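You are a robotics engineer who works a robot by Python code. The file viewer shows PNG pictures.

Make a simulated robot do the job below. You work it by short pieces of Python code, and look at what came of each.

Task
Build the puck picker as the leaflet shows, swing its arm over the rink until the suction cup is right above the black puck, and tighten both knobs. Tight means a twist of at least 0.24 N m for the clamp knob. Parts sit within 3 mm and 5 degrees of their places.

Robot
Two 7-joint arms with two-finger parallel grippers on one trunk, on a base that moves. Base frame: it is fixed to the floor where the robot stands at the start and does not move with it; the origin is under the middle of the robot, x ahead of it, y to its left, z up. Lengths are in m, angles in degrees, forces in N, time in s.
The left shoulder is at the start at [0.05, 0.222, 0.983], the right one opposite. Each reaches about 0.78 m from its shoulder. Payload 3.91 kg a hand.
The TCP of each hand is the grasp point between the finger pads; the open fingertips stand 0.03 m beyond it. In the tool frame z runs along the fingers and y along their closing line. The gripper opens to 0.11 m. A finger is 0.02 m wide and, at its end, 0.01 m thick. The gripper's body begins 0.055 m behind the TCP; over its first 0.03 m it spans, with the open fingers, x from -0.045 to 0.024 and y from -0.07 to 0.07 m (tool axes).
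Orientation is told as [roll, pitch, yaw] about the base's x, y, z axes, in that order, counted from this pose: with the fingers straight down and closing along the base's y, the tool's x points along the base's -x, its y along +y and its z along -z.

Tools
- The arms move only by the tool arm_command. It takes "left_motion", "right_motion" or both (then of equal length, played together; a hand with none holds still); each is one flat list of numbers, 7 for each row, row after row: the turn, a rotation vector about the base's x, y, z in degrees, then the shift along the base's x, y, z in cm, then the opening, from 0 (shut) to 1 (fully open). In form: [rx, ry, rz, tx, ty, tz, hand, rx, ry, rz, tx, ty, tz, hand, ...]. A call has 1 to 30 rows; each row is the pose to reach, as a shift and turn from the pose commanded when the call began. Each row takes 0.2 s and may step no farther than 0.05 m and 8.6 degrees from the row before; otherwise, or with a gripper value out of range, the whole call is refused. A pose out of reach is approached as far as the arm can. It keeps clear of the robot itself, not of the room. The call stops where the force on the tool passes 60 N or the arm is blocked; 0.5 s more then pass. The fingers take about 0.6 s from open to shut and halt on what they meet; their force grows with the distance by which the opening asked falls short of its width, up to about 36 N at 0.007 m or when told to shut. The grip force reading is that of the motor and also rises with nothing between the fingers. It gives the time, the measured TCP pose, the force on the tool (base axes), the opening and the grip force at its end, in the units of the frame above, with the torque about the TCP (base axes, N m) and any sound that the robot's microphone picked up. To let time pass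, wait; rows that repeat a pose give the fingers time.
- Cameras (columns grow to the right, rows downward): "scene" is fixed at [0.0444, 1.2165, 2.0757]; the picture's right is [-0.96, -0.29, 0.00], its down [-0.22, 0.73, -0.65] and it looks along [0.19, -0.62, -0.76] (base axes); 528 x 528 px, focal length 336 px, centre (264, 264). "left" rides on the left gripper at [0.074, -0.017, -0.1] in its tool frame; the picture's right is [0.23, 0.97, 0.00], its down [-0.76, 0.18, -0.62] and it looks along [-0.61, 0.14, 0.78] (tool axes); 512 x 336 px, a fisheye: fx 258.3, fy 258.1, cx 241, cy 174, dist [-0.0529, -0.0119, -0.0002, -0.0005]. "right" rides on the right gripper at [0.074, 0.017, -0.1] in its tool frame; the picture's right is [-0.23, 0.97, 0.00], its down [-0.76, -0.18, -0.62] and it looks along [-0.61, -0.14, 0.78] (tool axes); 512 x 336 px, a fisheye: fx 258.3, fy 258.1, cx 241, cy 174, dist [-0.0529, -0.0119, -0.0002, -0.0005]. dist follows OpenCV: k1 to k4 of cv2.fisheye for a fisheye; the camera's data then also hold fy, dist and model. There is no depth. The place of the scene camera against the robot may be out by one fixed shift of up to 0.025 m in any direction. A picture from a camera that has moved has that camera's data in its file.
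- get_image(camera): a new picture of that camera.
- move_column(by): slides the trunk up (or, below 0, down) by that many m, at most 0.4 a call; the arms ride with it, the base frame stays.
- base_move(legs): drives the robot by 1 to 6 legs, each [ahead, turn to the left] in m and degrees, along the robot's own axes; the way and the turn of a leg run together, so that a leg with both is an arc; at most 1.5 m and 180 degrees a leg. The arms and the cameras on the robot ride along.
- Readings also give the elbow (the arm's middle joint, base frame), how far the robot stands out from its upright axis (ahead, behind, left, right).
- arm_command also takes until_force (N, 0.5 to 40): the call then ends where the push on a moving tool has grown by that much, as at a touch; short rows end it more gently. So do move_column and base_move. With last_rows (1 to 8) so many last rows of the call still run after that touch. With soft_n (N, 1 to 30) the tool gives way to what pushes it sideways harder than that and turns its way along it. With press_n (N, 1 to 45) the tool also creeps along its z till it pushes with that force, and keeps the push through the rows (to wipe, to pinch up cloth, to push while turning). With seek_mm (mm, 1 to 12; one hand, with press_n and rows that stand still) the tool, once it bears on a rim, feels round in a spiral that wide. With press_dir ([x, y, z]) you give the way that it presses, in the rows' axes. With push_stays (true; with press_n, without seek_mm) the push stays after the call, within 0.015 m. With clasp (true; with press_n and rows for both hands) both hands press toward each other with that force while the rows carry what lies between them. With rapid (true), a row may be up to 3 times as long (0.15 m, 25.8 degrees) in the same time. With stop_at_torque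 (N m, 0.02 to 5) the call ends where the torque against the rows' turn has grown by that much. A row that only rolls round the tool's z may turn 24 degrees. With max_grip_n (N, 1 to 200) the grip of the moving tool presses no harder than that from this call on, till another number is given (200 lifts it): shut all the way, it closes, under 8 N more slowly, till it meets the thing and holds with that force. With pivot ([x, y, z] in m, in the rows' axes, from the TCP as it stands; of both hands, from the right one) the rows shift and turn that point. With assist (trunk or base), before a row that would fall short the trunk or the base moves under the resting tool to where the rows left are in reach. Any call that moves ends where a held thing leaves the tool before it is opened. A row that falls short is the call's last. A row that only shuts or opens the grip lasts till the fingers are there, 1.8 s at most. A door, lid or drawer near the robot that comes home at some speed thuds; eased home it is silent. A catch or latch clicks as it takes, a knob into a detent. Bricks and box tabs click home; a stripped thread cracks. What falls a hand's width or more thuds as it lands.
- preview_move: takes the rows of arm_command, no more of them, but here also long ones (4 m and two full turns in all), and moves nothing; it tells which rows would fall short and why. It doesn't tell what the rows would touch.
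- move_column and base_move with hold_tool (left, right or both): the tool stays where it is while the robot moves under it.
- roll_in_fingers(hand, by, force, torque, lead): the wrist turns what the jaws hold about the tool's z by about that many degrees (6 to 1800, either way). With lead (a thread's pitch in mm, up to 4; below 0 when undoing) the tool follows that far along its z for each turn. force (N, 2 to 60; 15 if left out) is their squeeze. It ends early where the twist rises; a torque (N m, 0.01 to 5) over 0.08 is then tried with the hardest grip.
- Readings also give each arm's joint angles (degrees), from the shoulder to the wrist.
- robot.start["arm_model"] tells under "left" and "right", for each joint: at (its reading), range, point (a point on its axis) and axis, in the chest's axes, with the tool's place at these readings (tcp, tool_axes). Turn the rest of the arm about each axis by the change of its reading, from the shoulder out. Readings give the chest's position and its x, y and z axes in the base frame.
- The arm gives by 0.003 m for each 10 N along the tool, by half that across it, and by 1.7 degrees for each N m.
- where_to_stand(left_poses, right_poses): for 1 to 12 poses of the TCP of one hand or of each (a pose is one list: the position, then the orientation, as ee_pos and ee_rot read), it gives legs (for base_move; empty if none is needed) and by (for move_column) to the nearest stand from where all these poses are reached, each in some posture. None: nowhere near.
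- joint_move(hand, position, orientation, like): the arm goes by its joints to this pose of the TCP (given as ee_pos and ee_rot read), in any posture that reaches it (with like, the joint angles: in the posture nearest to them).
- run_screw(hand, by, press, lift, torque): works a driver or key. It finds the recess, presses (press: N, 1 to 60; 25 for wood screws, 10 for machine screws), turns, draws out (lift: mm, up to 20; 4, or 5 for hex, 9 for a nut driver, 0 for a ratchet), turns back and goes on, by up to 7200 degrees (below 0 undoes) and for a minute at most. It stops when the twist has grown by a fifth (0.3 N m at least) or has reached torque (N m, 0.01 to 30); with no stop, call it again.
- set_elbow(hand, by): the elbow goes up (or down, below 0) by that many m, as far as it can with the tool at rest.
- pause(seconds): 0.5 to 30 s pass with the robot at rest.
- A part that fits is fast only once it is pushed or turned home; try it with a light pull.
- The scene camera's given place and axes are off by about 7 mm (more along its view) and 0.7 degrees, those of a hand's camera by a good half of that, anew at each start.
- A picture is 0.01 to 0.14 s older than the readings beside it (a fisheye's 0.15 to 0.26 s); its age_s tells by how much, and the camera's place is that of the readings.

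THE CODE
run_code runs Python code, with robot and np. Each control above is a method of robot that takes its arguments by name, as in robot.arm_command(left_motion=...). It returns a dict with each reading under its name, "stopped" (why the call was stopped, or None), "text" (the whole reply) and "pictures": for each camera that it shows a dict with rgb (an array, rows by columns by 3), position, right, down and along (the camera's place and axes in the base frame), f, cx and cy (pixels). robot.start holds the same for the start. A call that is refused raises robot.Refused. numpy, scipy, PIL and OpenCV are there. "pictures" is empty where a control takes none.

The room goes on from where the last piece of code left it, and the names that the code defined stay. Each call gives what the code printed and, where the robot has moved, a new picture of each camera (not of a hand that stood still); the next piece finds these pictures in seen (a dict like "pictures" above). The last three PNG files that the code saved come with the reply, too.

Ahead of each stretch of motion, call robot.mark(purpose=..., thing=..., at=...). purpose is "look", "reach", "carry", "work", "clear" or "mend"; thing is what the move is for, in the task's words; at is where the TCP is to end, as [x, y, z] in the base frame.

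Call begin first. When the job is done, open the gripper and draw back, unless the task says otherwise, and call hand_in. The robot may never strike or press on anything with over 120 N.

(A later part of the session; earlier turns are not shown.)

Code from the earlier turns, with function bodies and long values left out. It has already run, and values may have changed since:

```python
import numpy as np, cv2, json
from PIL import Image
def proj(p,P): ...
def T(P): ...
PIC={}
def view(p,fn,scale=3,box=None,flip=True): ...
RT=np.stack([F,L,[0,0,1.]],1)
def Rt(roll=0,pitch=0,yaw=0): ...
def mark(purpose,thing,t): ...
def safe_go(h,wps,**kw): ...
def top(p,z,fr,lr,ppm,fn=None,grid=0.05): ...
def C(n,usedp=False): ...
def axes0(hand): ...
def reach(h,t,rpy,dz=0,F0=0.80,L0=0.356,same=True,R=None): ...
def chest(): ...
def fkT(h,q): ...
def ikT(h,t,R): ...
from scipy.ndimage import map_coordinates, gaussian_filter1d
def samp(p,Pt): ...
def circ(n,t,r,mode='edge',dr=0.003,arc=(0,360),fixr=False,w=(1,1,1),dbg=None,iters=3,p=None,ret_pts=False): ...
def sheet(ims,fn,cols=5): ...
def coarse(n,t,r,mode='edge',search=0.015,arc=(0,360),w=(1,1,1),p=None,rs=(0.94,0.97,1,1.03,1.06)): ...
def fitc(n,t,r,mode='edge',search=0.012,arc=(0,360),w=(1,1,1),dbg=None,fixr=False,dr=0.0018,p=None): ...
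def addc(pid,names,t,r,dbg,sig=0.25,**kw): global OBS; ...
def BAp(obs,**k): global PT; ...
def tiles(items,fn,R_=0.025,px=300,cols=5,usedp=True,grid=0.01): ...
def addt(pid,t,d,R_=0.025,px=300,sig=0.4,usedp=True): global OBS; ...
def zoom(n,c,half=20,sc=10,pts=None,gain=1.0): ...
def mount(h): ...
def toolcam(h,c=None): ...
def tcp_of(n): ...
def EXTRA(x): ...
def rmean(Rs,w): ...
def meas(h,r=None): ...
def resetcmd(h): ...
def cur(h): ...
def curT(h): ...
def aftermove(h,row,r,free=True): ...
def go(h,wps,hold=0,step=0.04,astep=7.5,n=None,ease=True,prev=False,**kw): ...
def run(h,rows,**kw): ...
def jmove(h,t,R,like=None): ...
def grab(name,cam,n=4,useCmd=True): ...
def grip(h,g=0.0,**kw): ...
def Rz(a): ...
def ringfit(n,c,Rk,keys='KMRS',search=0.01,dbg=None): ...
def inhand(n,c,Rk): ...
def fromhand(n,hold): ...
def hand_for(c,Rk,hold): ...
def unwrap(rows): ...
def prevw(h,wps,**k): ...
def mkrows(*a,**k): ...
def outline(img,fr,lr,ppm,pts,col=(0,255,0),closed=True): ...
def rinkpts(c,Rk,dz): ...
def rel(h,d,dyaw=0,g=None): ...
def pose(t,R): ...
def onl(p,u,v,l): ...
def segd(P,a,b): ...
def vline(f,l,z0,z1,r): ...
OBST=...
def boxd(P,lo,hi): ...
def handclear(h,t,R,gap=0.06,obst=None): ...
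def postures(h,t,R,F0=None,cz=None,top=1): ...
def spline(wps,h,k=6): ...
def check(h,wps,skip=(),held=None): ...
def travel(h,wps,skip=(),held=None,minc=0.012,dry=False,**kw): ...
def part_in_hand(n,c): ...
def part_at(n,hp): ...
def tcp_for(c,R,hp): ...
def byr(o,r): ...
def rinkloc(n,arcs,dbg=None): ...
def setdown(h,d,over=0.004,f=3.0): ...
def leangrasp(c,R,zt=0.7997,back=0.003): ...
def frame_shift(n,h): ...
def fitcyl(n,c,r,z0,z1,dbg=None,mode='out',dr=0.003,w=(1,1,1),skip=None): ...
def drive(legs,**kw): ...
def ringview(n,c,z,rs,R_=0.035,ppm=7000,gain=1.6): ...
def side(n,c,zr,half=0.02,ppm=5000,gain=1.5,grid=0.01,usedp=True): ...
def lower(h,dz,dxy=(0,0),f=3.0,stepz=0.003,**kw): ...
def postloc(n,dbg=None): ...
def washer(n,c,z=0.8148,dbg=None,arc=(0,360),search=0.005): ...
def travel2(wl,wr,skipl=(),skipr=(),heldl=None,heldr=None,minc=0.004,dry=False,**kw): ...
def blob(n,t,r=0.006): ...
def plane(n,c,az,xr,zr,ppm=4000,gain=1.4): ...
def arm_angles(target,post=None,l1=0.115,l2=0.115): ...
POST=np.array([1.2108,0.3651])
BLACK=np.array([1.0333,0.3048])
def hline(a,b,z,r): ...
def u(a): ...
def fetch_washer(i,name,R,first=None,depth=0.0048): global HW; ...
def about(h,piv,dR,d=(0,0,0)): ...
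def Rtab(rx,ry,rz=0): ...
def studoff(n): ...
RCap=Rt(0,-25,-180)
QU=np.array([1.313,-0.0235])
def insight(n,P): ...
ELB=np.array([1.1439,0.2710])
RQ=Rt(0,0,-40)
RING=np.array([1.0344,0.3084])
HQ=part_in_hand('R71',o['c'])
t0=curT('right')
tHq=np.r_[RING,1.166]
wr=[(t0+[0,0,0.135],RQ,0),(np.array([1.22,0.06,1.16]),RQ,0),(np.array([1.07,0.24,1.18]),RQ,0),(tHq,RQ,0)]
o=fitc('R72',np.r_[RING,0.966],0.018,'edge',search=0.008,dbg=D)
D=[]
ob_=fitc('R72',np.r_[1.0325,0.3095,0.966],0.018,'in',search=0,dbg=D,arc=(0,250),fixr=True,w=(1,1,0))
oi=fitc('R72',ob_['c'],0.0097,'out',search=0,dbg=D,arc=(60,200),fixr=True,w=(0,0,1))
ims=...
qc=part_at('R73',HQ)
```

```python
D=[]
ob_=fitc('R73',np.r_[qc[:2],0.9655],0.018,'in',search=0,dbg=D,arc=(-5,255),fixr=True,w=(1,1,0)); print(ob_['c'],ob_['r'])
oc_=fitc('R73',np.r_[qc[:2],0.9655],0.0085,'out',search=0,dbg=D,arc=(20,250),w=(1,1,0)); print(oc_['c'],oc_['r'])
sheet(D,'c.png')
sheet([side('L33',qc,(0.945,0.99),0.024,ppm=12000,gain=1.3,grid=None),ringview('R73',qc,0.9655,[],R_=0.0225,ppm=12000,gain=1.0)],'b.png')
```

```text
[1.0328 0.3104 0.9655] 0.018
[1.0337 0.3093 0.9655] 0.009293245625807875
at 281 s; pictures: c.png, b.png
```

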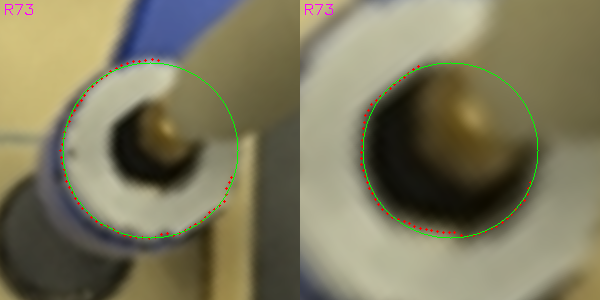

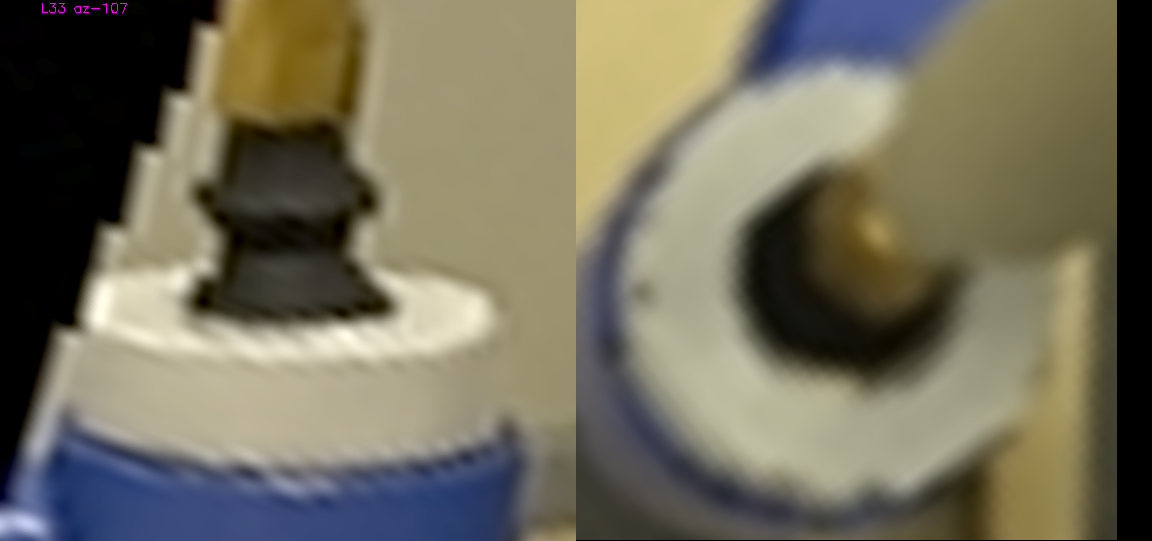

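```python
grab('R73b','right',16); grab('L33b','left',16)
def chroma(n,c,z,R_=0.02,ppm=12000):
    im=top(C(n),z,(c[0]-R_,c[0]+R_),(c[1]-R_,c[1]+R_),ppm,grid=None).astype(float)
    ch=(im[...,0]-im[...,2])/(im.sum(2)+60); ch=np.clip((ch-np.percentile(ch,30))/0.08,0,1)
    out=np.stack([ch*255]*3,-1).astype(np.uint8).copy()
    for r_ in(0.009,):
        for a in np.radians(np.arange(0,360,10)): cv2.circle(out,(int(round((R_+r_*np.cos(a))*ppm)),int(round((R_+r_*np.sin(a))*ppm))),1,(255,0,0),-1)
    return im.astype(np.uint8),out
qb=part_at('R73b',HQ); print(qb)
a_,b_=chroma('R73b',qb,0.9655)
c_,d_=chroma('R72',part_at('R72',HQ),0.9976)
sheet([a_,b_,(255*(a_/255.)**0.5).astype(np.uint8),c_,d_,(255*(c_/255.)**0.5).astype(np.uint8)],'b.png',3)
sheet([side('L33b',qb,(0.945,0.99),0.024,ppm=12000,gain=1.0,grid=None),side('L32',part_at('R72',HQ),(0.96,1.005),0.024,ppm=12000,gain=1.0,grid=None)],'c.png')
```

```text
[1.0341 0.3096 1.1153]
at 281 s; pictures: b.png, c.png
```

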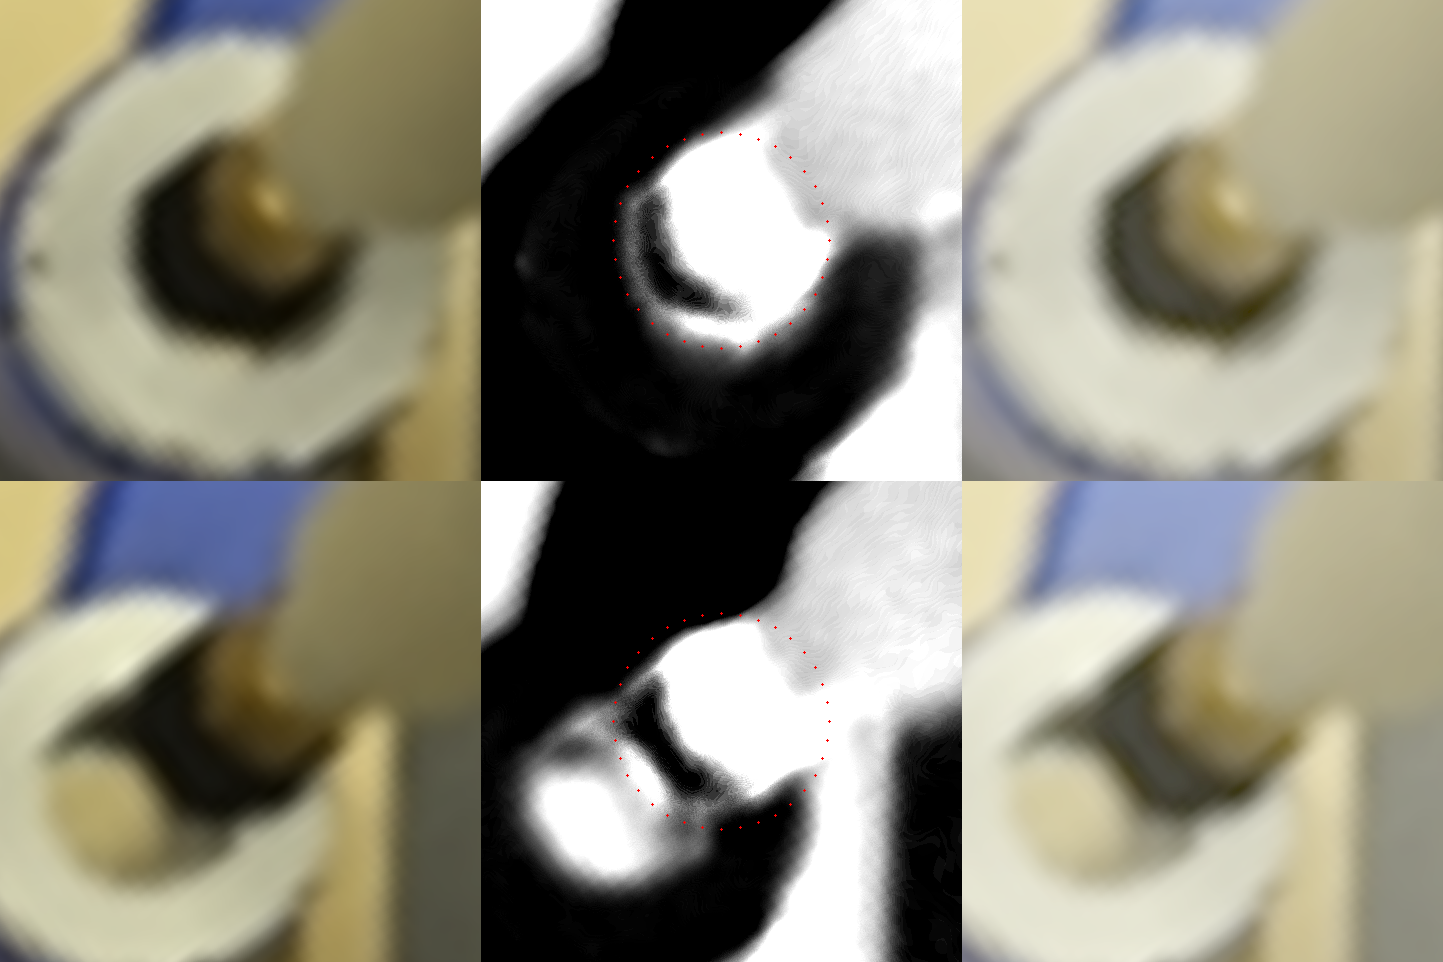

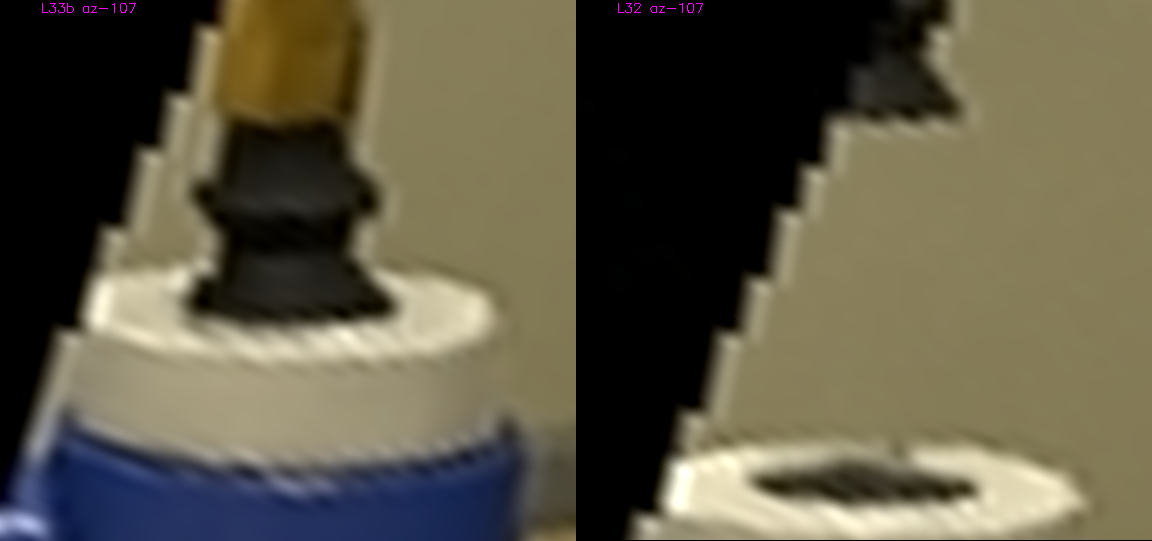

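```python
go('right',[rel('right',(0,0,0.0025)),rel('right',(-0.0007,0.0001,0.003))],n=2,hold=1)
r=lower('right',0.045,f=3.5,stepz=0.004)
grab('R74','right',6); grab('L34','left',6); qc=part_at('R74',HQ); print(qc)
a_,b_=chroma('R74',qc,0.9655)
sheet([side('L34',qc,(0.89,1.01),0.04,ppm=4000),a_,b_],'b.png')
```

```text
right T [1.0328 0.3111 1.1371] rpy [ -0.1  -0.1 -39.9] F [ 0.  -0.4 -0.4] M [ 0.01 -0.    0.  ] gap 0.0268 gf 35.7 q [140.2, 25.1, -97.4, 111.3, 137.3, -88.4, 121.9]
  > right joints allow a turn about the tool's z of: [70.0, -310.0]
  > stops so far: 1
   cmd [1.0335 0.31   1.137 ] [ -0.01  -0.03 -39.96]
STOPPED: stopped in row 3 (right hand): the force on the tool changed by as much as was asked; the commanded pose now lies on the row's line, as far along as the tool got
right T [1.0333 0.3095 1.1352] rpy [  0.   -0.1 -39.9] F [-0.  -0.6  1.5] M [-0.02 -0.03 -0.02] gap 0.0268 gf 35.8 q [139.9, 25.1, -97.4, 111.6, 136.9, -88.1, 122.2]
  > right joints allow a turn about the tool's z of: [70.0, -310.0]
  > stops so far: 1
  > stopped in row 3 (right hand): the force on the tool changed by as much as was asked; the commanded pose now lies on the row's line, as far along as the tool got
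   cmd [1.0331 0.3103 1.1349] [  0.04  -0.09 -39.88]
[1.0334 0.3101 1.1162]
at 283 s; pictures: scene, b.png
```

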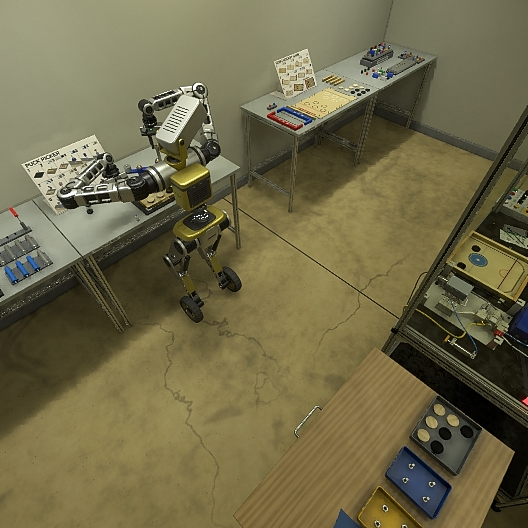

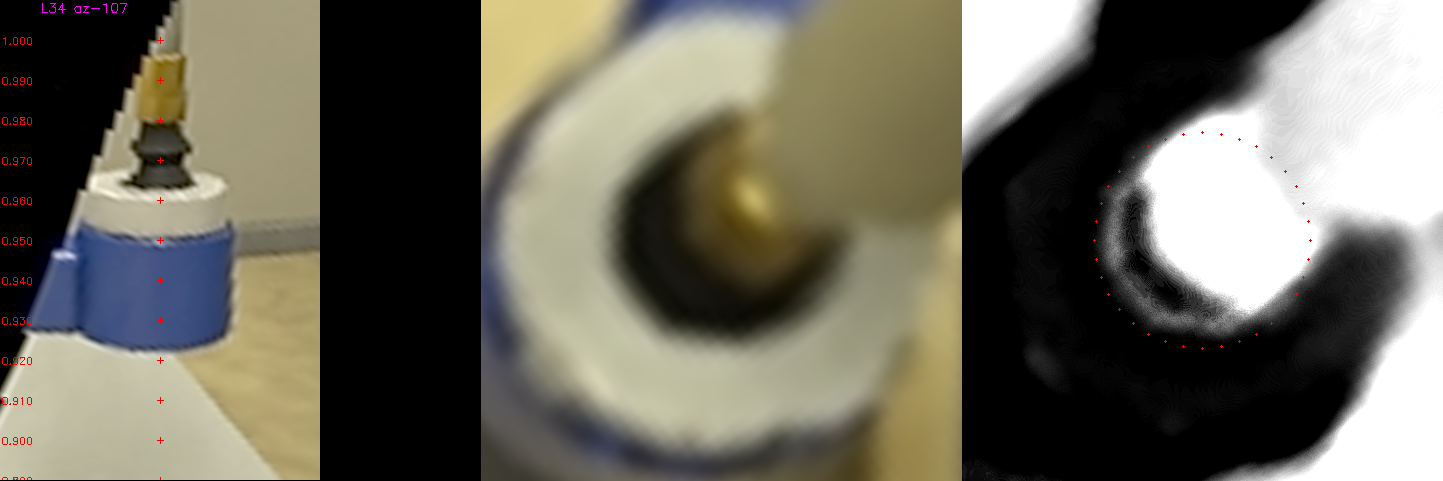

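```python
grab('R74b','right',16); grab('L34b','left',16)
D=[]
for n in('R73b','R74b'):
    q_=part_at(n,HQ); zc=q_[2]-0.150
    ob_=fitc(n,np.r_[q_[:2],zc],0.018,'in',search=0,dbg=D,arc=(-5,255),fixr=True,w=(1,1,0))
    ol=fitc(n,np.r_[q_[:2],zc],0.018,'in',search=0,arc=[(10,60),(195,245)],w=(1,1,0))
    oc_=fitc(n,np.r_[q_[:2],zc],0.0085,'out',search=0,dbg=D,arc=(40,215),w=(1,1,0))
    print(n,'flange-cup',((ob_['c']-q_)[:2]*1000).round(2),'lat',((ol['c']-q_)[:2]@np.array(u(37))[:2]*1000).round(2),ol['r'].round(5),'dark',((oc_['c']-q_)[:2]*1000).round(2),oc_['r'].round(5))
sheet(D,'c.png')
ims=[]
for n in('L33b','L34b'):
    im=side(n,(1.0337,0.3098),(0.94,0.985),0.024,ppm=12000,gain=1.0,grid=None); ims.append(im)
    g=im.astype(float)
    def edge(row0,row1,x0,x1,ch):
        s=(g[row0:row1,x0:x1]@np.array(ch)).mean(0); d=np.abs(np.gradient(gaussian_filter1d(s,4))); return x0+d.argmax()
    print(n,'neck',edge(140,160,190,260,(1,1,1)),edge(140,160,320,390,(1,1,1)),'bellows',edge(125,145,170,240,(1,1,1)),edge(125,145,340,410,(1,1,1)),'waist',edge(175,190,190,260,(1,1,1)),edge(175,190,320,390,(1,1,1)),'ring R',edge(420,500,470,560,(1,0,-1)),'flange R',edge(245,262,460,530,(1,1,1)))
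sheet(ims,'b.png')
```

```text
R73b flange-cup [-1.32  0.81] lat -0.76 0.01779 dark [-0.31  0.35] 0.00871
R74b flange-cup [0.44 0.56] lat -0.06 0.01778 dark [0.15 0.34] 0.0088
L33b neck 197 374 bellows 187 372 waist 214 347 ring R 510 flange R 484
L34b neck 208 383 bellows 203 383 waist 229 363 ring R 508 flange R 485
at 283 s; pictures: c.png, b.png
```

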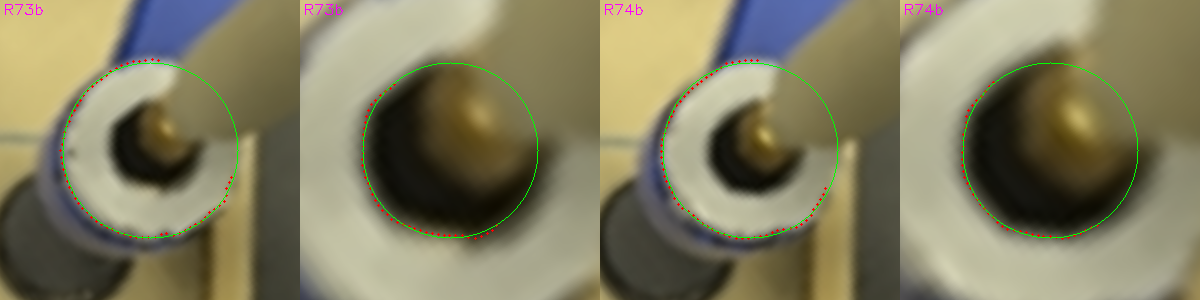

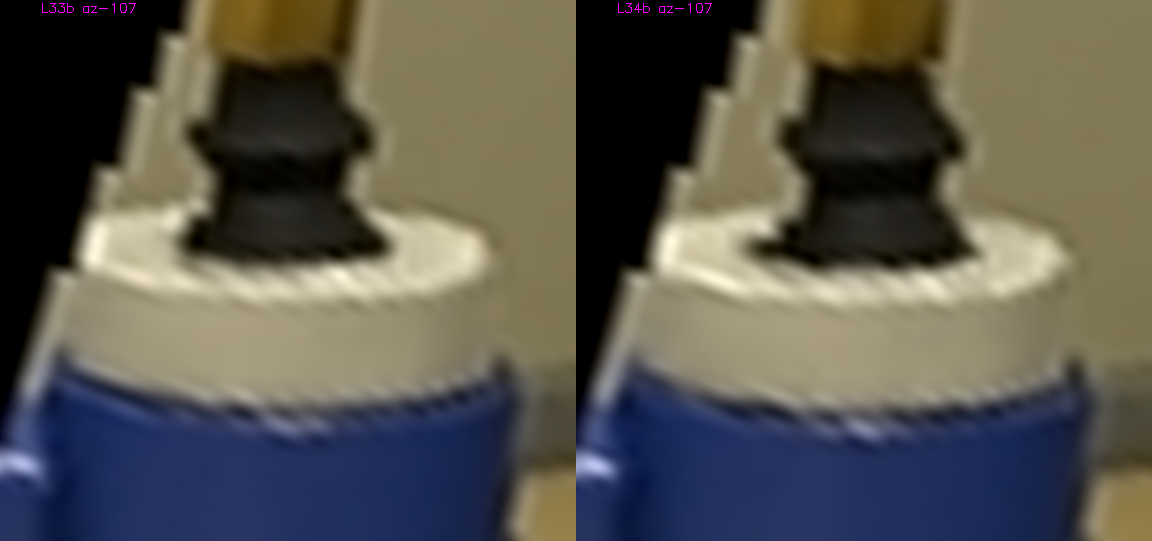

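```python
def cupoff(nr,nl):
    q_=part_at(nr,HQ); zc=0.9658
    ol=fitc(nr,np.r_[q_[:2],zc],0.018,'in',search=0,arc=[(10,60),(195,245)],w=(1,1,0))
    ob_=fitc(nr,np.r_[q_[:2],zc],0.018,'in',search=0,arc=(-5,255),fixr=True,w=(1,1,0))
    lat=(ol['c']-q_)[:2]@np.array(u(37))[:2]*1000
    im=side(nl,(1.0337,0.3098),(0.94,0.985),0.024,ppm=12000,gain=1.0,grid=None); g=im.astype(float)
    def edge(row0,row1,x0,x1,ch):
        s=(g[row0:row1,x0:x1]@np.array(ch)).mean(0); d=np.abs(np.gradient(gaussian_filter1d(s,4))); return x0+d.argmax()
    dy=int(round((1.1157-q_[2])*12000))
    cup=np.mean([edge(125+dy,145+dy,170,240,(1,1,1)),edge(125+dy,145+dy,340,410,(1,1,1)),edge(175+dy,190+dy,190,260,(1,1,1)),edge(175+dy,190+dy,320,390,(1,1,1))])
    bore=(edge(420,500,470,560,(1,0,-1))-229+edge(240,262,460,530,(1,1,1))-204.5)/2
    ex=(bore-cup)/12; ab=np.linalg.solve([[-0.956,0.29],[0.8,0.6]],[ex,lat-0.1])
    print('z',q_[2].round(4),'ex',ex,'lat',lat,'-> bore-cup mm',ab.round(2),'outline',((ob_['c']-q_)[:2]*1000+[0.9,-1.6]).round(2))
    sheet([im,ringview(nr,q_,zc,[],R_=0.0225,ppm=12000,gain=1.0)],'b.png'); return ab/1000
cupoff('R73b','L33b'); cupoff('R74b','L34b')
go('right',[rel('right',(0,0,0.002)),rel('right',(0.0008,-0.0012,0.0025))],n=2,hold=2)
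grab('R75','right',12); grab('L35','left',12); ab=cupoff('R75','L35')
```

```text
z 1.1153 ex -0.0625 lat -0.7515538767617195 -> bore-cup mm [-0.26 -1.07] outline [-0.46 -0.72]
z 1.1162 ex -1.1875 lat 0.17293077970663678 -> bore-cup mm [ 0.91 -1.09] outline [ 1.4  -1.12]
right T [1.034  0.308  1.1363] rpy [ -0.1  -0.1 -39.9] F [-0.9  0.4 -0.9] M [-0.01  0.04 -0.01] gap 0.0268 gf 36.0 q [139.9, 25.2, -97.3, 111.3, 137.0, -88.5, 121.9]
  > right joints allow a turn about the tool's z of: [70.0, -310.0]
  > stops so far: 1
   cmd [1.0342 0.3088 1.1372] [ -0.01  -0.05 -39.94]
z 1.118 ex -0.4375 lat 0.27092756434509163 -> bore-cup mm [ 0.39 -0.23] outline [ 0.86 -0.38]
at 284 s; pictures: scene, b.png
```

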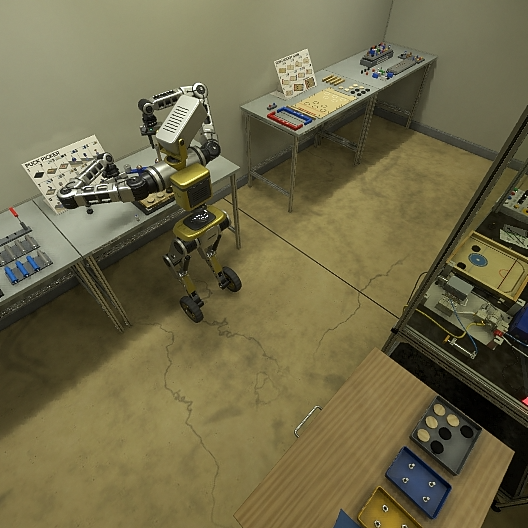

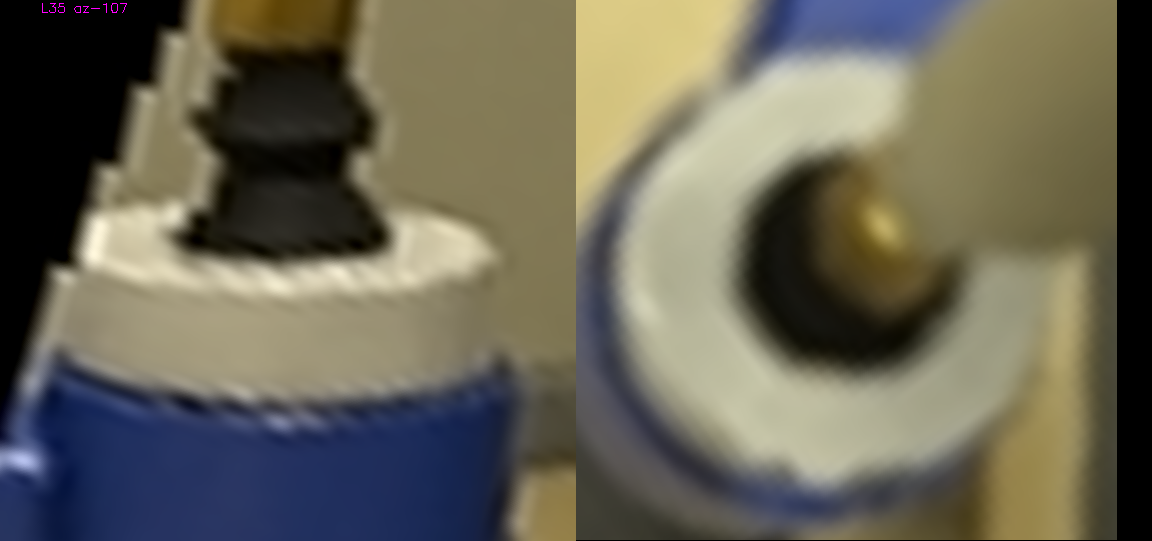

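```python
go('right',[rel('right',(0.0005,-0.0004,0))],n=1)
r=lower('right',0.05,f=3.5,stepz=0.004)
grab('R76','right',6); grab('L36','left',6); qc=part_at('R76',HQ); print(qc)
if qc[2]>1.11: cupoff('R76','L36')
else: sheet([side('L36',qc,(0.89,1.01),0.04,ppm=4000),ringview('R76',qc,0.966,[0.0097,0.018],R_=0.024,ppm=10000,gain=1.0)],'b.png')
```

```text
right T [1.0349 0.3088 1.1361] rpy [ -0.1  -0.1 -39.9] F [ 0.  -0.2 -0.6] M [ 0.   -0.02  0.01] gap 0.0268 gf 36.0 q [139.8, 25.4, -97.4, 111.3, 136.9, -88.5, 121.8]
  > right joints allow a turn about the tool's z of: [70.0, -310.0]
  > stops so far: 1
   cmd [1.0347 0.3085 1.137 ] [ -0.01  -0.05 -39.92]
right T [1.0348 0.3087 1.0862] rpy [ -0.1  -0.1 -39.9] F [ 0.5  0.3 -0.8] M [-0.03 -0.01 -0.01] gap 0.0268 gf 36.0 q [135.8, 25.5, -100.3, 117.9, 131.4, -81.8, 124.9]
  > right joints allow a turn about the tool's z of: [70.0, -310.0]
  > stops so far: 1
   cmd [1.0347 0.3085 1.0868] [ -0.01  -0.05 -39.92]
[1.035  0.3084 1.0676]
at 287 s; pictures: scene, right, b.png
```

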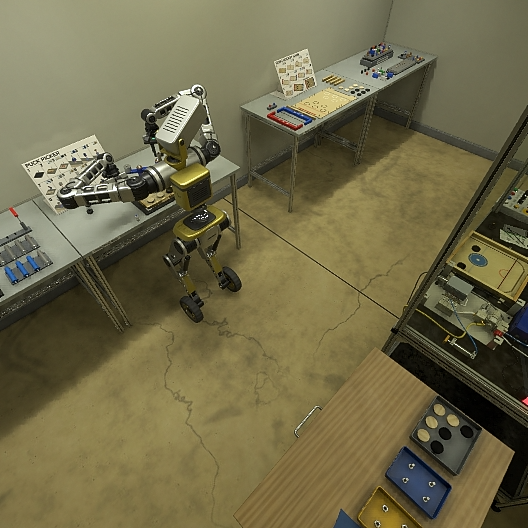

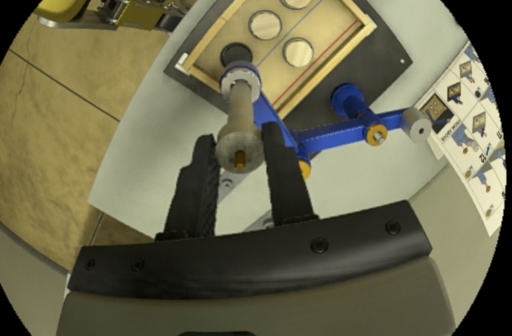

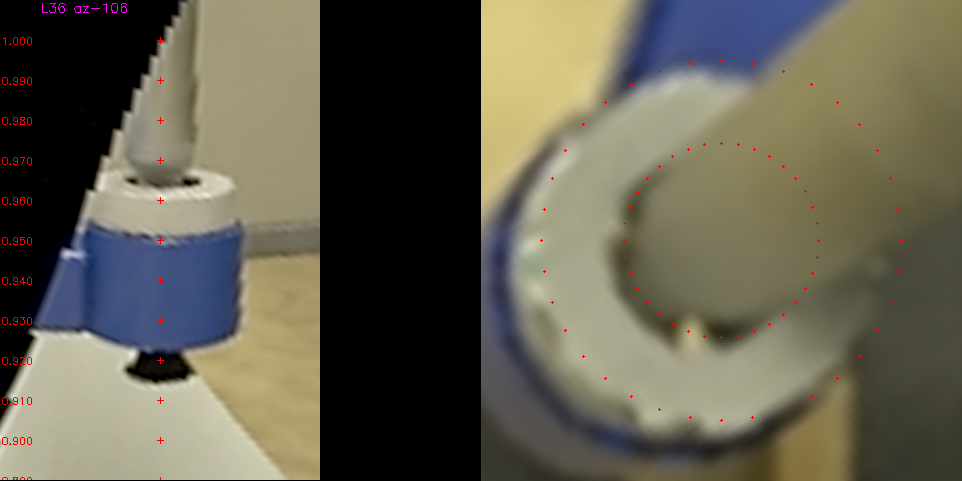

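```python
go('right',[rel('right',(-0.0007,0.0009,-0.001))],n=1)
r=lower('right',0.0885,f=3.5,stepz=0.005)
grab('R77','right',4); grab('L37','left',4); qc=part_at('R77',HQ); print(qc)
view(PIC['R77'],'a.png',2)
sheet([side('L37',qc,(0.80,1.01),0.04,ppm=3500),side('R77',qc,(0.78,0.99),0.04,ppm=3500)],'b.png')
```

```text
right T [1.035  0.3085 1.0863] rpy [ -0.1  -0.1 -39.9] F [-0.1 -0.  -0.3] M [0.01 0.04 0.04] gap 0.0268 gf 35.9 q [135.8, 25.4, -100.3, 118.0, 131.5, -81.6, 125.1]
  > right joints allow a turn about the tool's z of: [70.0, -310.0]
  > stops so far: 1
   cmd [1.0342 0.3093 1.0858] [ -0.02  -0.07 -39.92]
right T [1.0332 0.3086 0.9972] rpy [ -0.1  -0.1 -39.9] F [ 0.5 -0.2  1.7] M [-0.01 -0.04  0.  ] gap 0.0268 gf 36.1 q [128.8, 22.7, -108.8, 126.0, 119.0, -69.1, 131.4]
  > right joints allow a turn about the tool's z of: [60.0, -310.0]
  > stops so far: 1
   cmd [1.0342 0.3092 0.9974] [ -0.02  -0.07 -39.91]
[1.0341 0.3088 0.979 ]
at 292 s; pictures: scene, right, a.png, b.png
```

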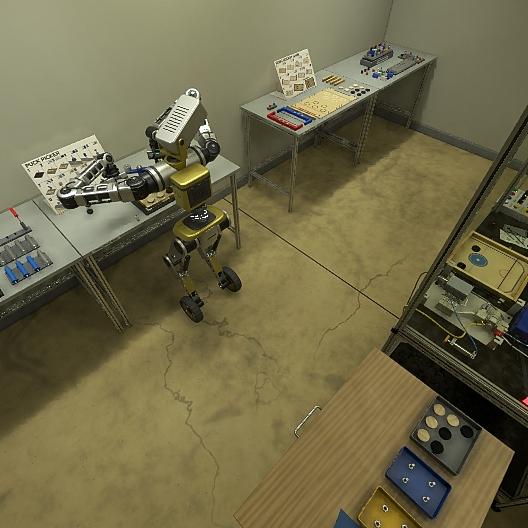

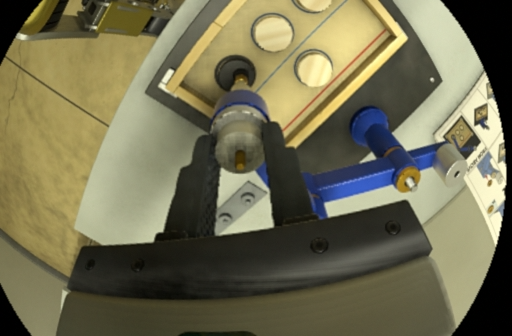

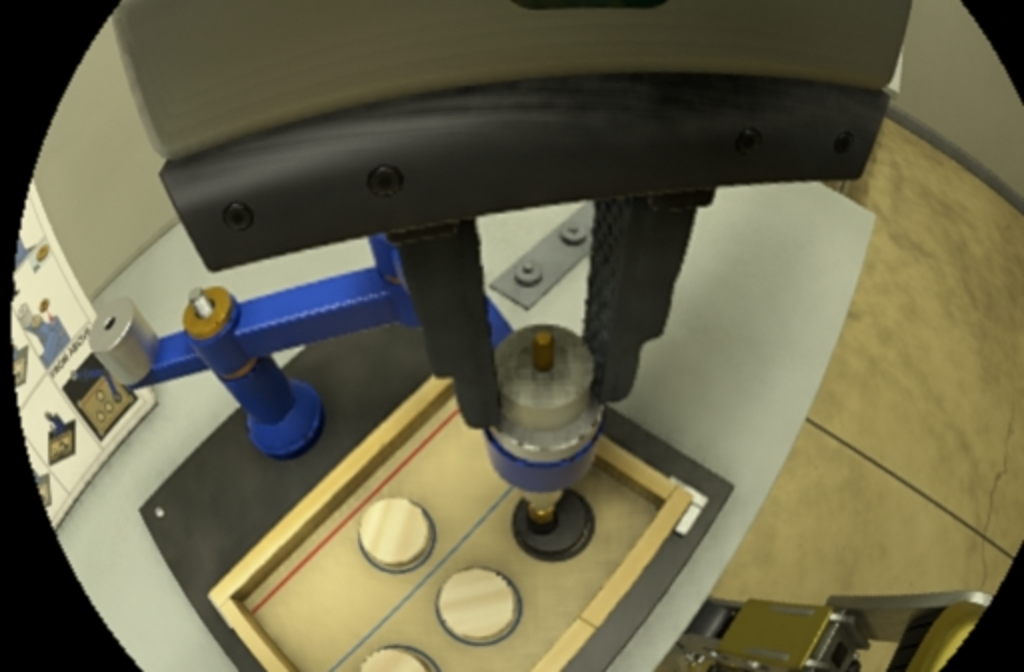

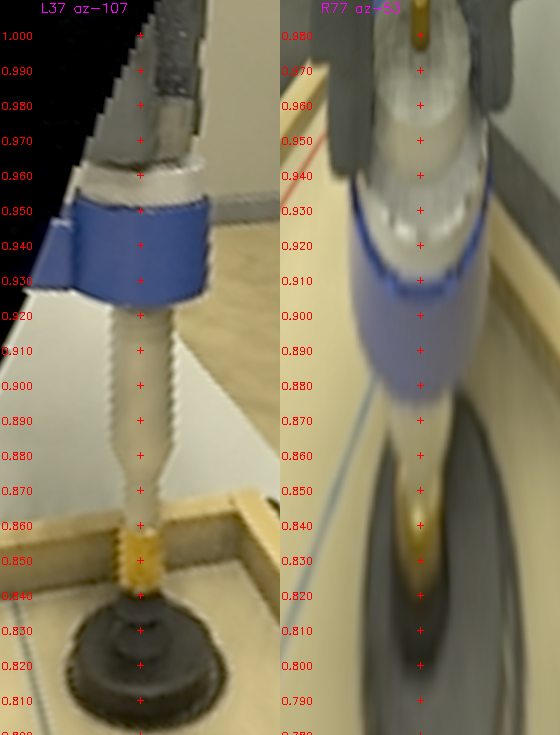

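```python
def campred(h,t,R):
    tt,M=mount(h); p=dict(PIC['R77' if h=='right' else 'L37']); p['position']=RT@np.array(t)+R@tt; p['right'],p['down'],p['along']=(R@M).T; return p
pts={'pin':np.r_[1.034,0.309,0.99],'elb':np.r_[ELB,0.975],'post':np.r_[POST,0.943],'puck':np.r_[BLACK,0.825]}
for t_,pit,yw in(((1.08,0.15,1.05),0,75),((1.08,0.15,1.03),-20,75),((1.07,0.14,1.0),-30,80),((1.08,0.14,1.02),-25,70),((1.06,0.15,1.02),-25,80)):
    R_=Rt(0,pit,yw); p_=campred('right',t_,R_); ps=postures('right',np.array(t_),R_)
    print(t_,pit,yw,(RT.T@R_)[:,2].round(2),T(p_['position']).round(2),{k:np.ravel(proj(p_,RT@v)).round() for k,v in pts.items()},ps and (ps['margin'],ps['q']))
```

```text
(1.08, 0.15, 1.05) 0 75 [ 0.  0. -1.] [1.04 0.08 1.15] {'pin': array([351., 224.]), 'elb': array([242., 228.]), 'post': array([232., 260.]), 'puck': array([317., 138.])} (20, [142, 53, -122, 124, 121, -85, -14])
(1.08, 0.15, 1.03) -20 75 [ 0.09  0.33 -0.94] [1.04 0.05 1.1 ] {'pin': array([346., 192.]), 'elb': array([236., 196.]), 'post': array([225., 212.]), 'puck': array([310.,  87.])} (14, [146, 68, -130, 130, 120, -70, -22])
(1.07, 0.14, 1.0) -30 80 [ 0.09  0.49 -0.87] [1.03 0.03 1.05] {'pin': array([327., 203.]), 'elb': array([219., 204.]), 'post': array([205., 205.]), 'puck': array([296.,  84.])} (12, [140, 81, -130, 132, 118, -67, -35])
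(1.08, 0.14, 1.02) -25 70 [ 0.14  0.4  -0.91] [1.03 0.04 1.08] {'pin': array([359., 187.]), 'elb': array([251., 194.]), 'post': array([241., 204.]), 'puck': array([319.,  76.])} (12, [148, 75, -134, 132, 117, -67, -20])
(1.06, 0.15, 1.02) -25 80 [ 0.07  0.42 -0.91] [1.02 0.05 1.08] {'pin': array([316., 198.]), 'elb': array([206., 198.]), 'post': array([197., 207.]), 'puck': array([287.,  86.])} (10, [147, 75, -132, 134, 121, -69, -29])
at 292 s; pictures: none, as the robot has not moved
```

```python
t0=curT('right'); RWt=Rt(0,-22,62); tWr=np.array([1.09,0.125,1.05])
p_=campred('right',tWr,RWt); print({k:np.ravel(proj(p_,RT@v)).round() for k,v in pts.items()},postures('right',tWr,RWt))
mark('clear','quill',tWr)
go('right',[(t0+[0,0,0.0012],None,0)],n=1)
grip('right',0.40)
OBST['quill2']=np.r_[vline(1.034,0.309,0.83,0.975,0.014),vline(1.034,0.309,0.975,0.99,0.003)]
wr=[(t0+[0,0,0.065],RQ,0.42),(np.array([1.07,0.20,1.07]),Rt(0,-8,15),0.42),(tWr,RWt,0.42)]
travel('right',wr,minc=0.002,hold=2,skip=('farm',))
grab('R78','right',4); grab('L38','left',4); view(PIC['R78'],'a.png',2)
sheet([side('L38',(1.034,0.309),(0.80,1.01),0.04,ppm=3500),side('R78',(1.034,0.309),(0.80,1.01),0.04,ppm=3500)],'b.png')
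```

```text
{'pin': array([381., 161.]), 'elb': array([282., 175.]), 'post': array([274., 193.]), 'puck': array([336.,  66.])} {'margin': 16, 'n': 11, 'q': [139, 75, -117, 128, 116, -77, -11], 'elbow': [0.87, -0.15, 1.17], 'fore': {'quill': 0.395, 'post': 0.397, 'stack': 0.427, 'uarm': 0.338, 'epin': 0.297, 'cwt': 0.445, 'farm': 0.299}}
right T [1.0336 0.3095 0.9977] rpy [ -0.1  -0.1 -39.9] F [ 0.3 -0.5 -0.6] M [-0.01  0.04  0.  ] gap 0.0268 gf 36.0 q [128.8, 22.8, -108.7, 125.9, 119.2, -69.3, 131.3]
  > right joints allow a turn about the tool's z of: [60.0, -310.0]
  > stops so far: 1
   cmd [1.0341 0.3093 0.9985] [ -0.02  -0.08 -39.91]
right T [1.0336 0.3095 0.9977] rpy [ -0.1  -0.1 -39.9] F [-1.1  0.1 -0.4] M [0.01 0.02 0.02] gap 0.0436 gf 0.0 q [128.8, 22.8, -108.7, 125.9, 119.2, -69.3, 131.3]
  > right joints allow a turn about the tool's z of: [60.0, -310.0]
  > stops so far: 1
   cmd [1.034  0.3094 0.9984] [ -0.03  -0.08 -39.91]
clearance {'quill2': ('fing', 0.008, [1.03, 0.31, 1.01])}
right T [1.0907 0.1249 1.0499] rpy [  0.  -22.1  62.1] F [-0.  -0.4  0.8] M [ 0.02  0.   -0.02] gap 0.0456 gf 0.0 q [117.4, 76.8, -93.5, 128.3, 113.0, -82.3, -8.5]
  > right joints allow a turn about the tool's z of: [180.0, -160.0]
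  > stops so far: 1
   cmd [1.0901 0.125  1.05  ] [  0.   -22.01  62.02]
at 297 s; pictures: scene, right, a.png, b.png
```

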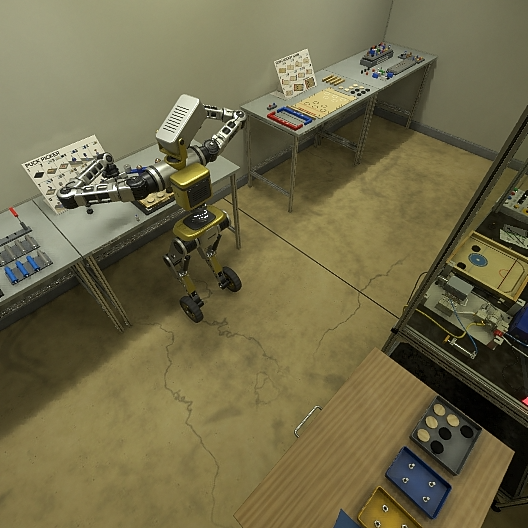

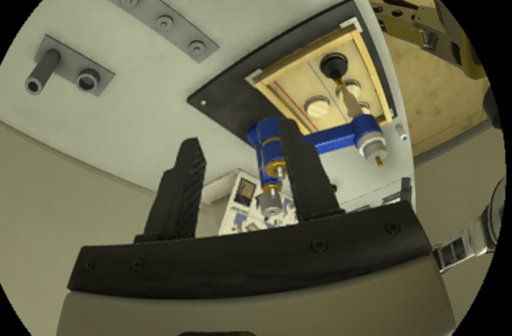

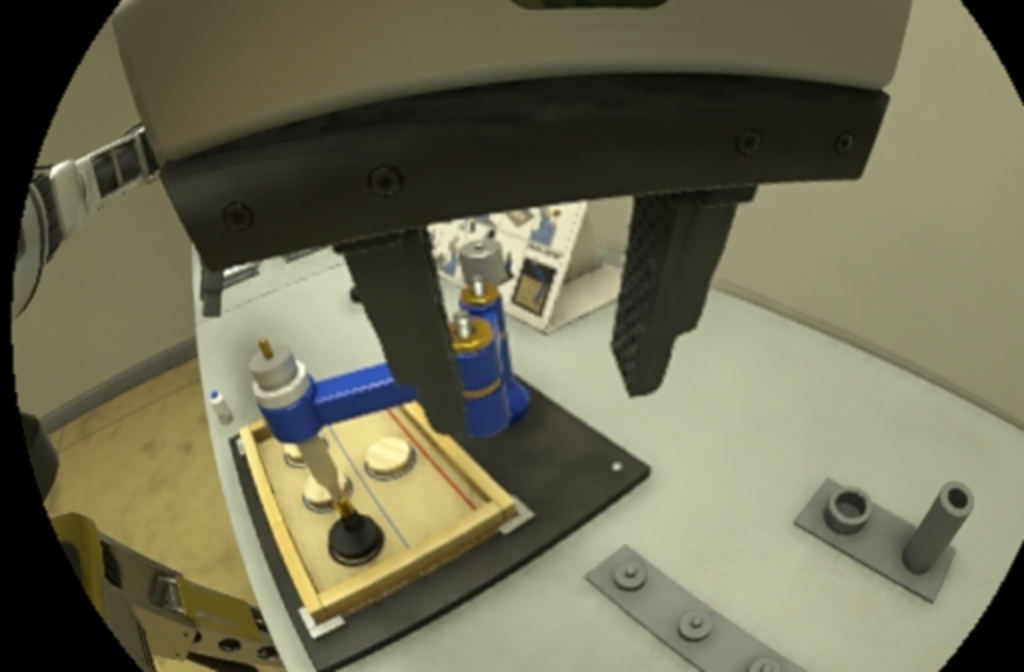

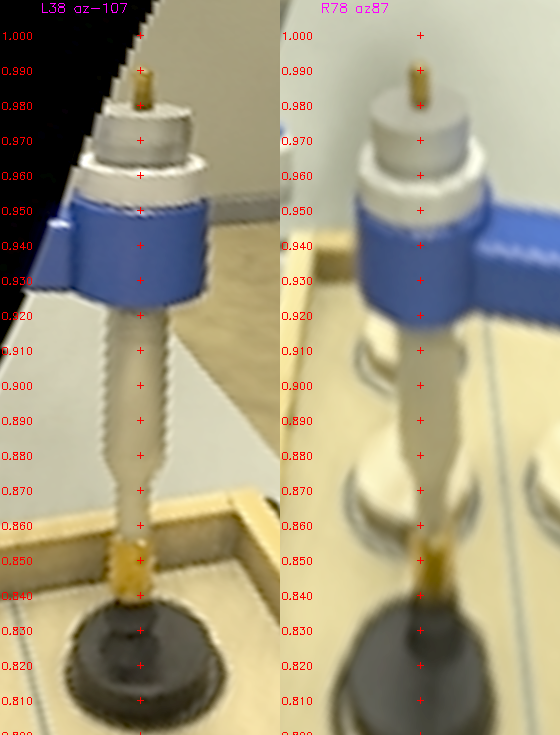

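```python
CAP=np.array([0.9611,0.5734]); zt=(RT.T@RCap)[:,2]; print(zt)
tC=np.r_[CAP+[-0.0047,0],0.811]-0.0305*zt; print(tC)
mark('reach','cap',tC)
travel('left',[(tC-0.075*zt+[0,0,0.01],RCap,0.32),(tC-0.033*zt+[0,0,0.003],RCap,0.3)],hold=2)
grab('L39','left',4); view(PIC['L39'],'a.png',2)
D=[]; oc=fitc('L39',np.r_[CAP,0.830],0.009,'in',search=0.003,dbg=D,arc=(-130,130)); print(oc['c'],oc['r'])
ob0=fitc('L39',np.r_[CAP,0.7998],0.009,'edge',search=0.0,dbg=D,arc=(-70,70),fixr=True); print(ob0['c'],ob0['r'])
sheet(D+[side('L39',oc['c'],(0.78,0.85),0.02,ppm=6000)],'c.png')
```

```text
[-0.4226 -0.     -0.9063]
[0.9693 0.5734 0.8386]
clearance {}
left T [0.9842 0.5725 0.8731] rpy [  0. -25. 180.] F [ 0.4 -0.1 -0.2] M [0.02 0.01 0.02] gap 0.0332 gf 0.0 q [78.2, 63.6, -92.4, 133.3, 100.8, -92.8, -109.9]
  > left joints allow a turn about the tool's z of: [60.0, -280.0]
  > stops so far: 1
   cmd [0.9834 0.5734 0.8717] [ -0.03 -25.01 180.  ]
[0.9618 0.5734 0.83  ] 0.008894554593986047
[0.963  0.5735 0.7998] 0.009
at 298 s; pictures: scene, left, a.png, c.png
```

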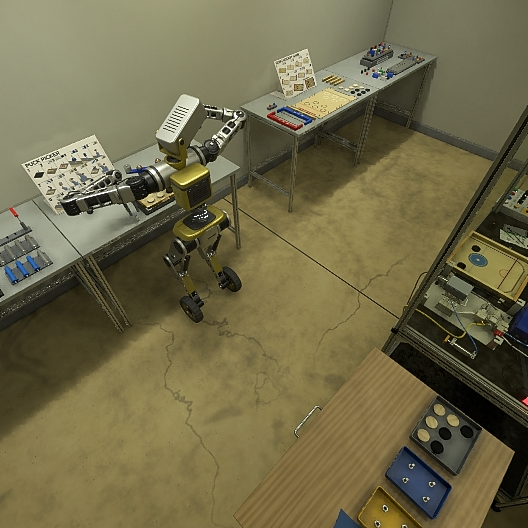

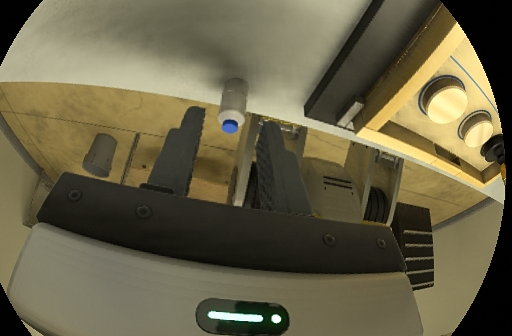

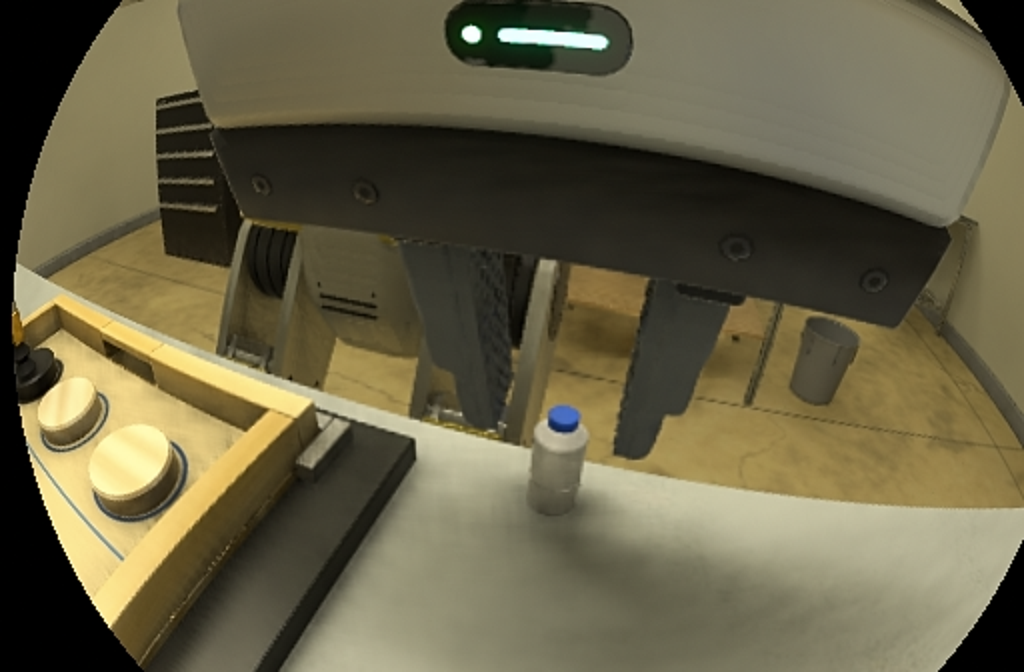

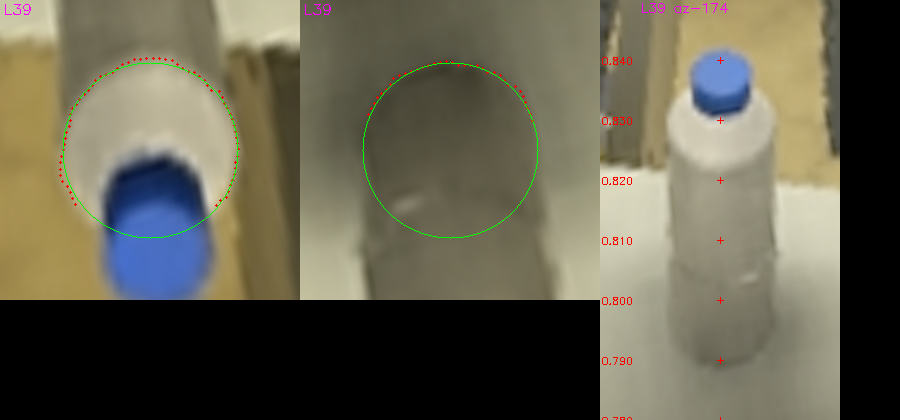

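```python
CAP=np.array([0.9626,0.5734])
tC=np.r_[CAP+[-0.0047,0],0.811]-0.0305*zt+frame_shift('L39','left')
safe_go('left',[(tC,RCap,0.26)],n=3)
grip('left',0)
grab('L40','left',4); view(PIC['L40'],'a.png',2)
D=[]
ob0=fitc('L40',np.r_[CAP,0.7998],0.009,'edge',search=0.0,dbg=D,arc=(-70,70),fixr=True); print(ob0['c'],ob0['r'])
oc=fitc('L40',np.r_[CAP,0.829],0.009,'in',search=0.002,dbg=D,arc=(-130,130)); print(oc['c'],oc['r'])
ot=fitc('L40',np.r_[CAP,0.837],0.005,'in',search=0.002,dbg=D,w=(-1,0,1),dr=0.001); print(ot['c'],ot['r'])
sheet(D+[side('L40',CAP,(0.78,0.85),0.02,ppm=6000)],'c.png')
```

```text
left T [0.9699 0.573  0.8396] rpy [  -0.1  -25.1 -179.9] F [-0.4 -0.1  0.3] M [ 0.01 -0.   -0.02] gap 0.0284 gf 0.0 q [73.2, 63.6, -95.4, 133.8, 94.1, -88.9, -109.8]
  > left joints allow a turn about the tool's z of: [60.0, -280.0]
  > stops so far: 1
   cmd [0.9704 0.5732 0.8385] [  -0.02  -25.03 -180.  ]
left T [0.9699 0.573  0.8396] rpy [  -0.1  -25.1 -179.9] F [ 0.8 -0.5  0.2] M [-0.01 -0.02  0.03] gap 0.0169 gf 35.4 q [73.2, 63.6, -95.4, 133.8, 94.0, -88.9, -109.8]
  > left joints allow a turn about the tool's z of: [60.0, -280.0]
  > stops so far: 1
   cmd [0.9703 0.5731 0.8386] [  -0.03  -25.04 -180.  ]
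[0.9618 0.5732 0.7998] 0.009
[0.9607 0.5719 0.829 ] 0.00868859092724701
[0.9592 0.5724 0.837 ] 0.0052844453094292605
at 300 s; pictures: scene, left, a.png, c.png
```

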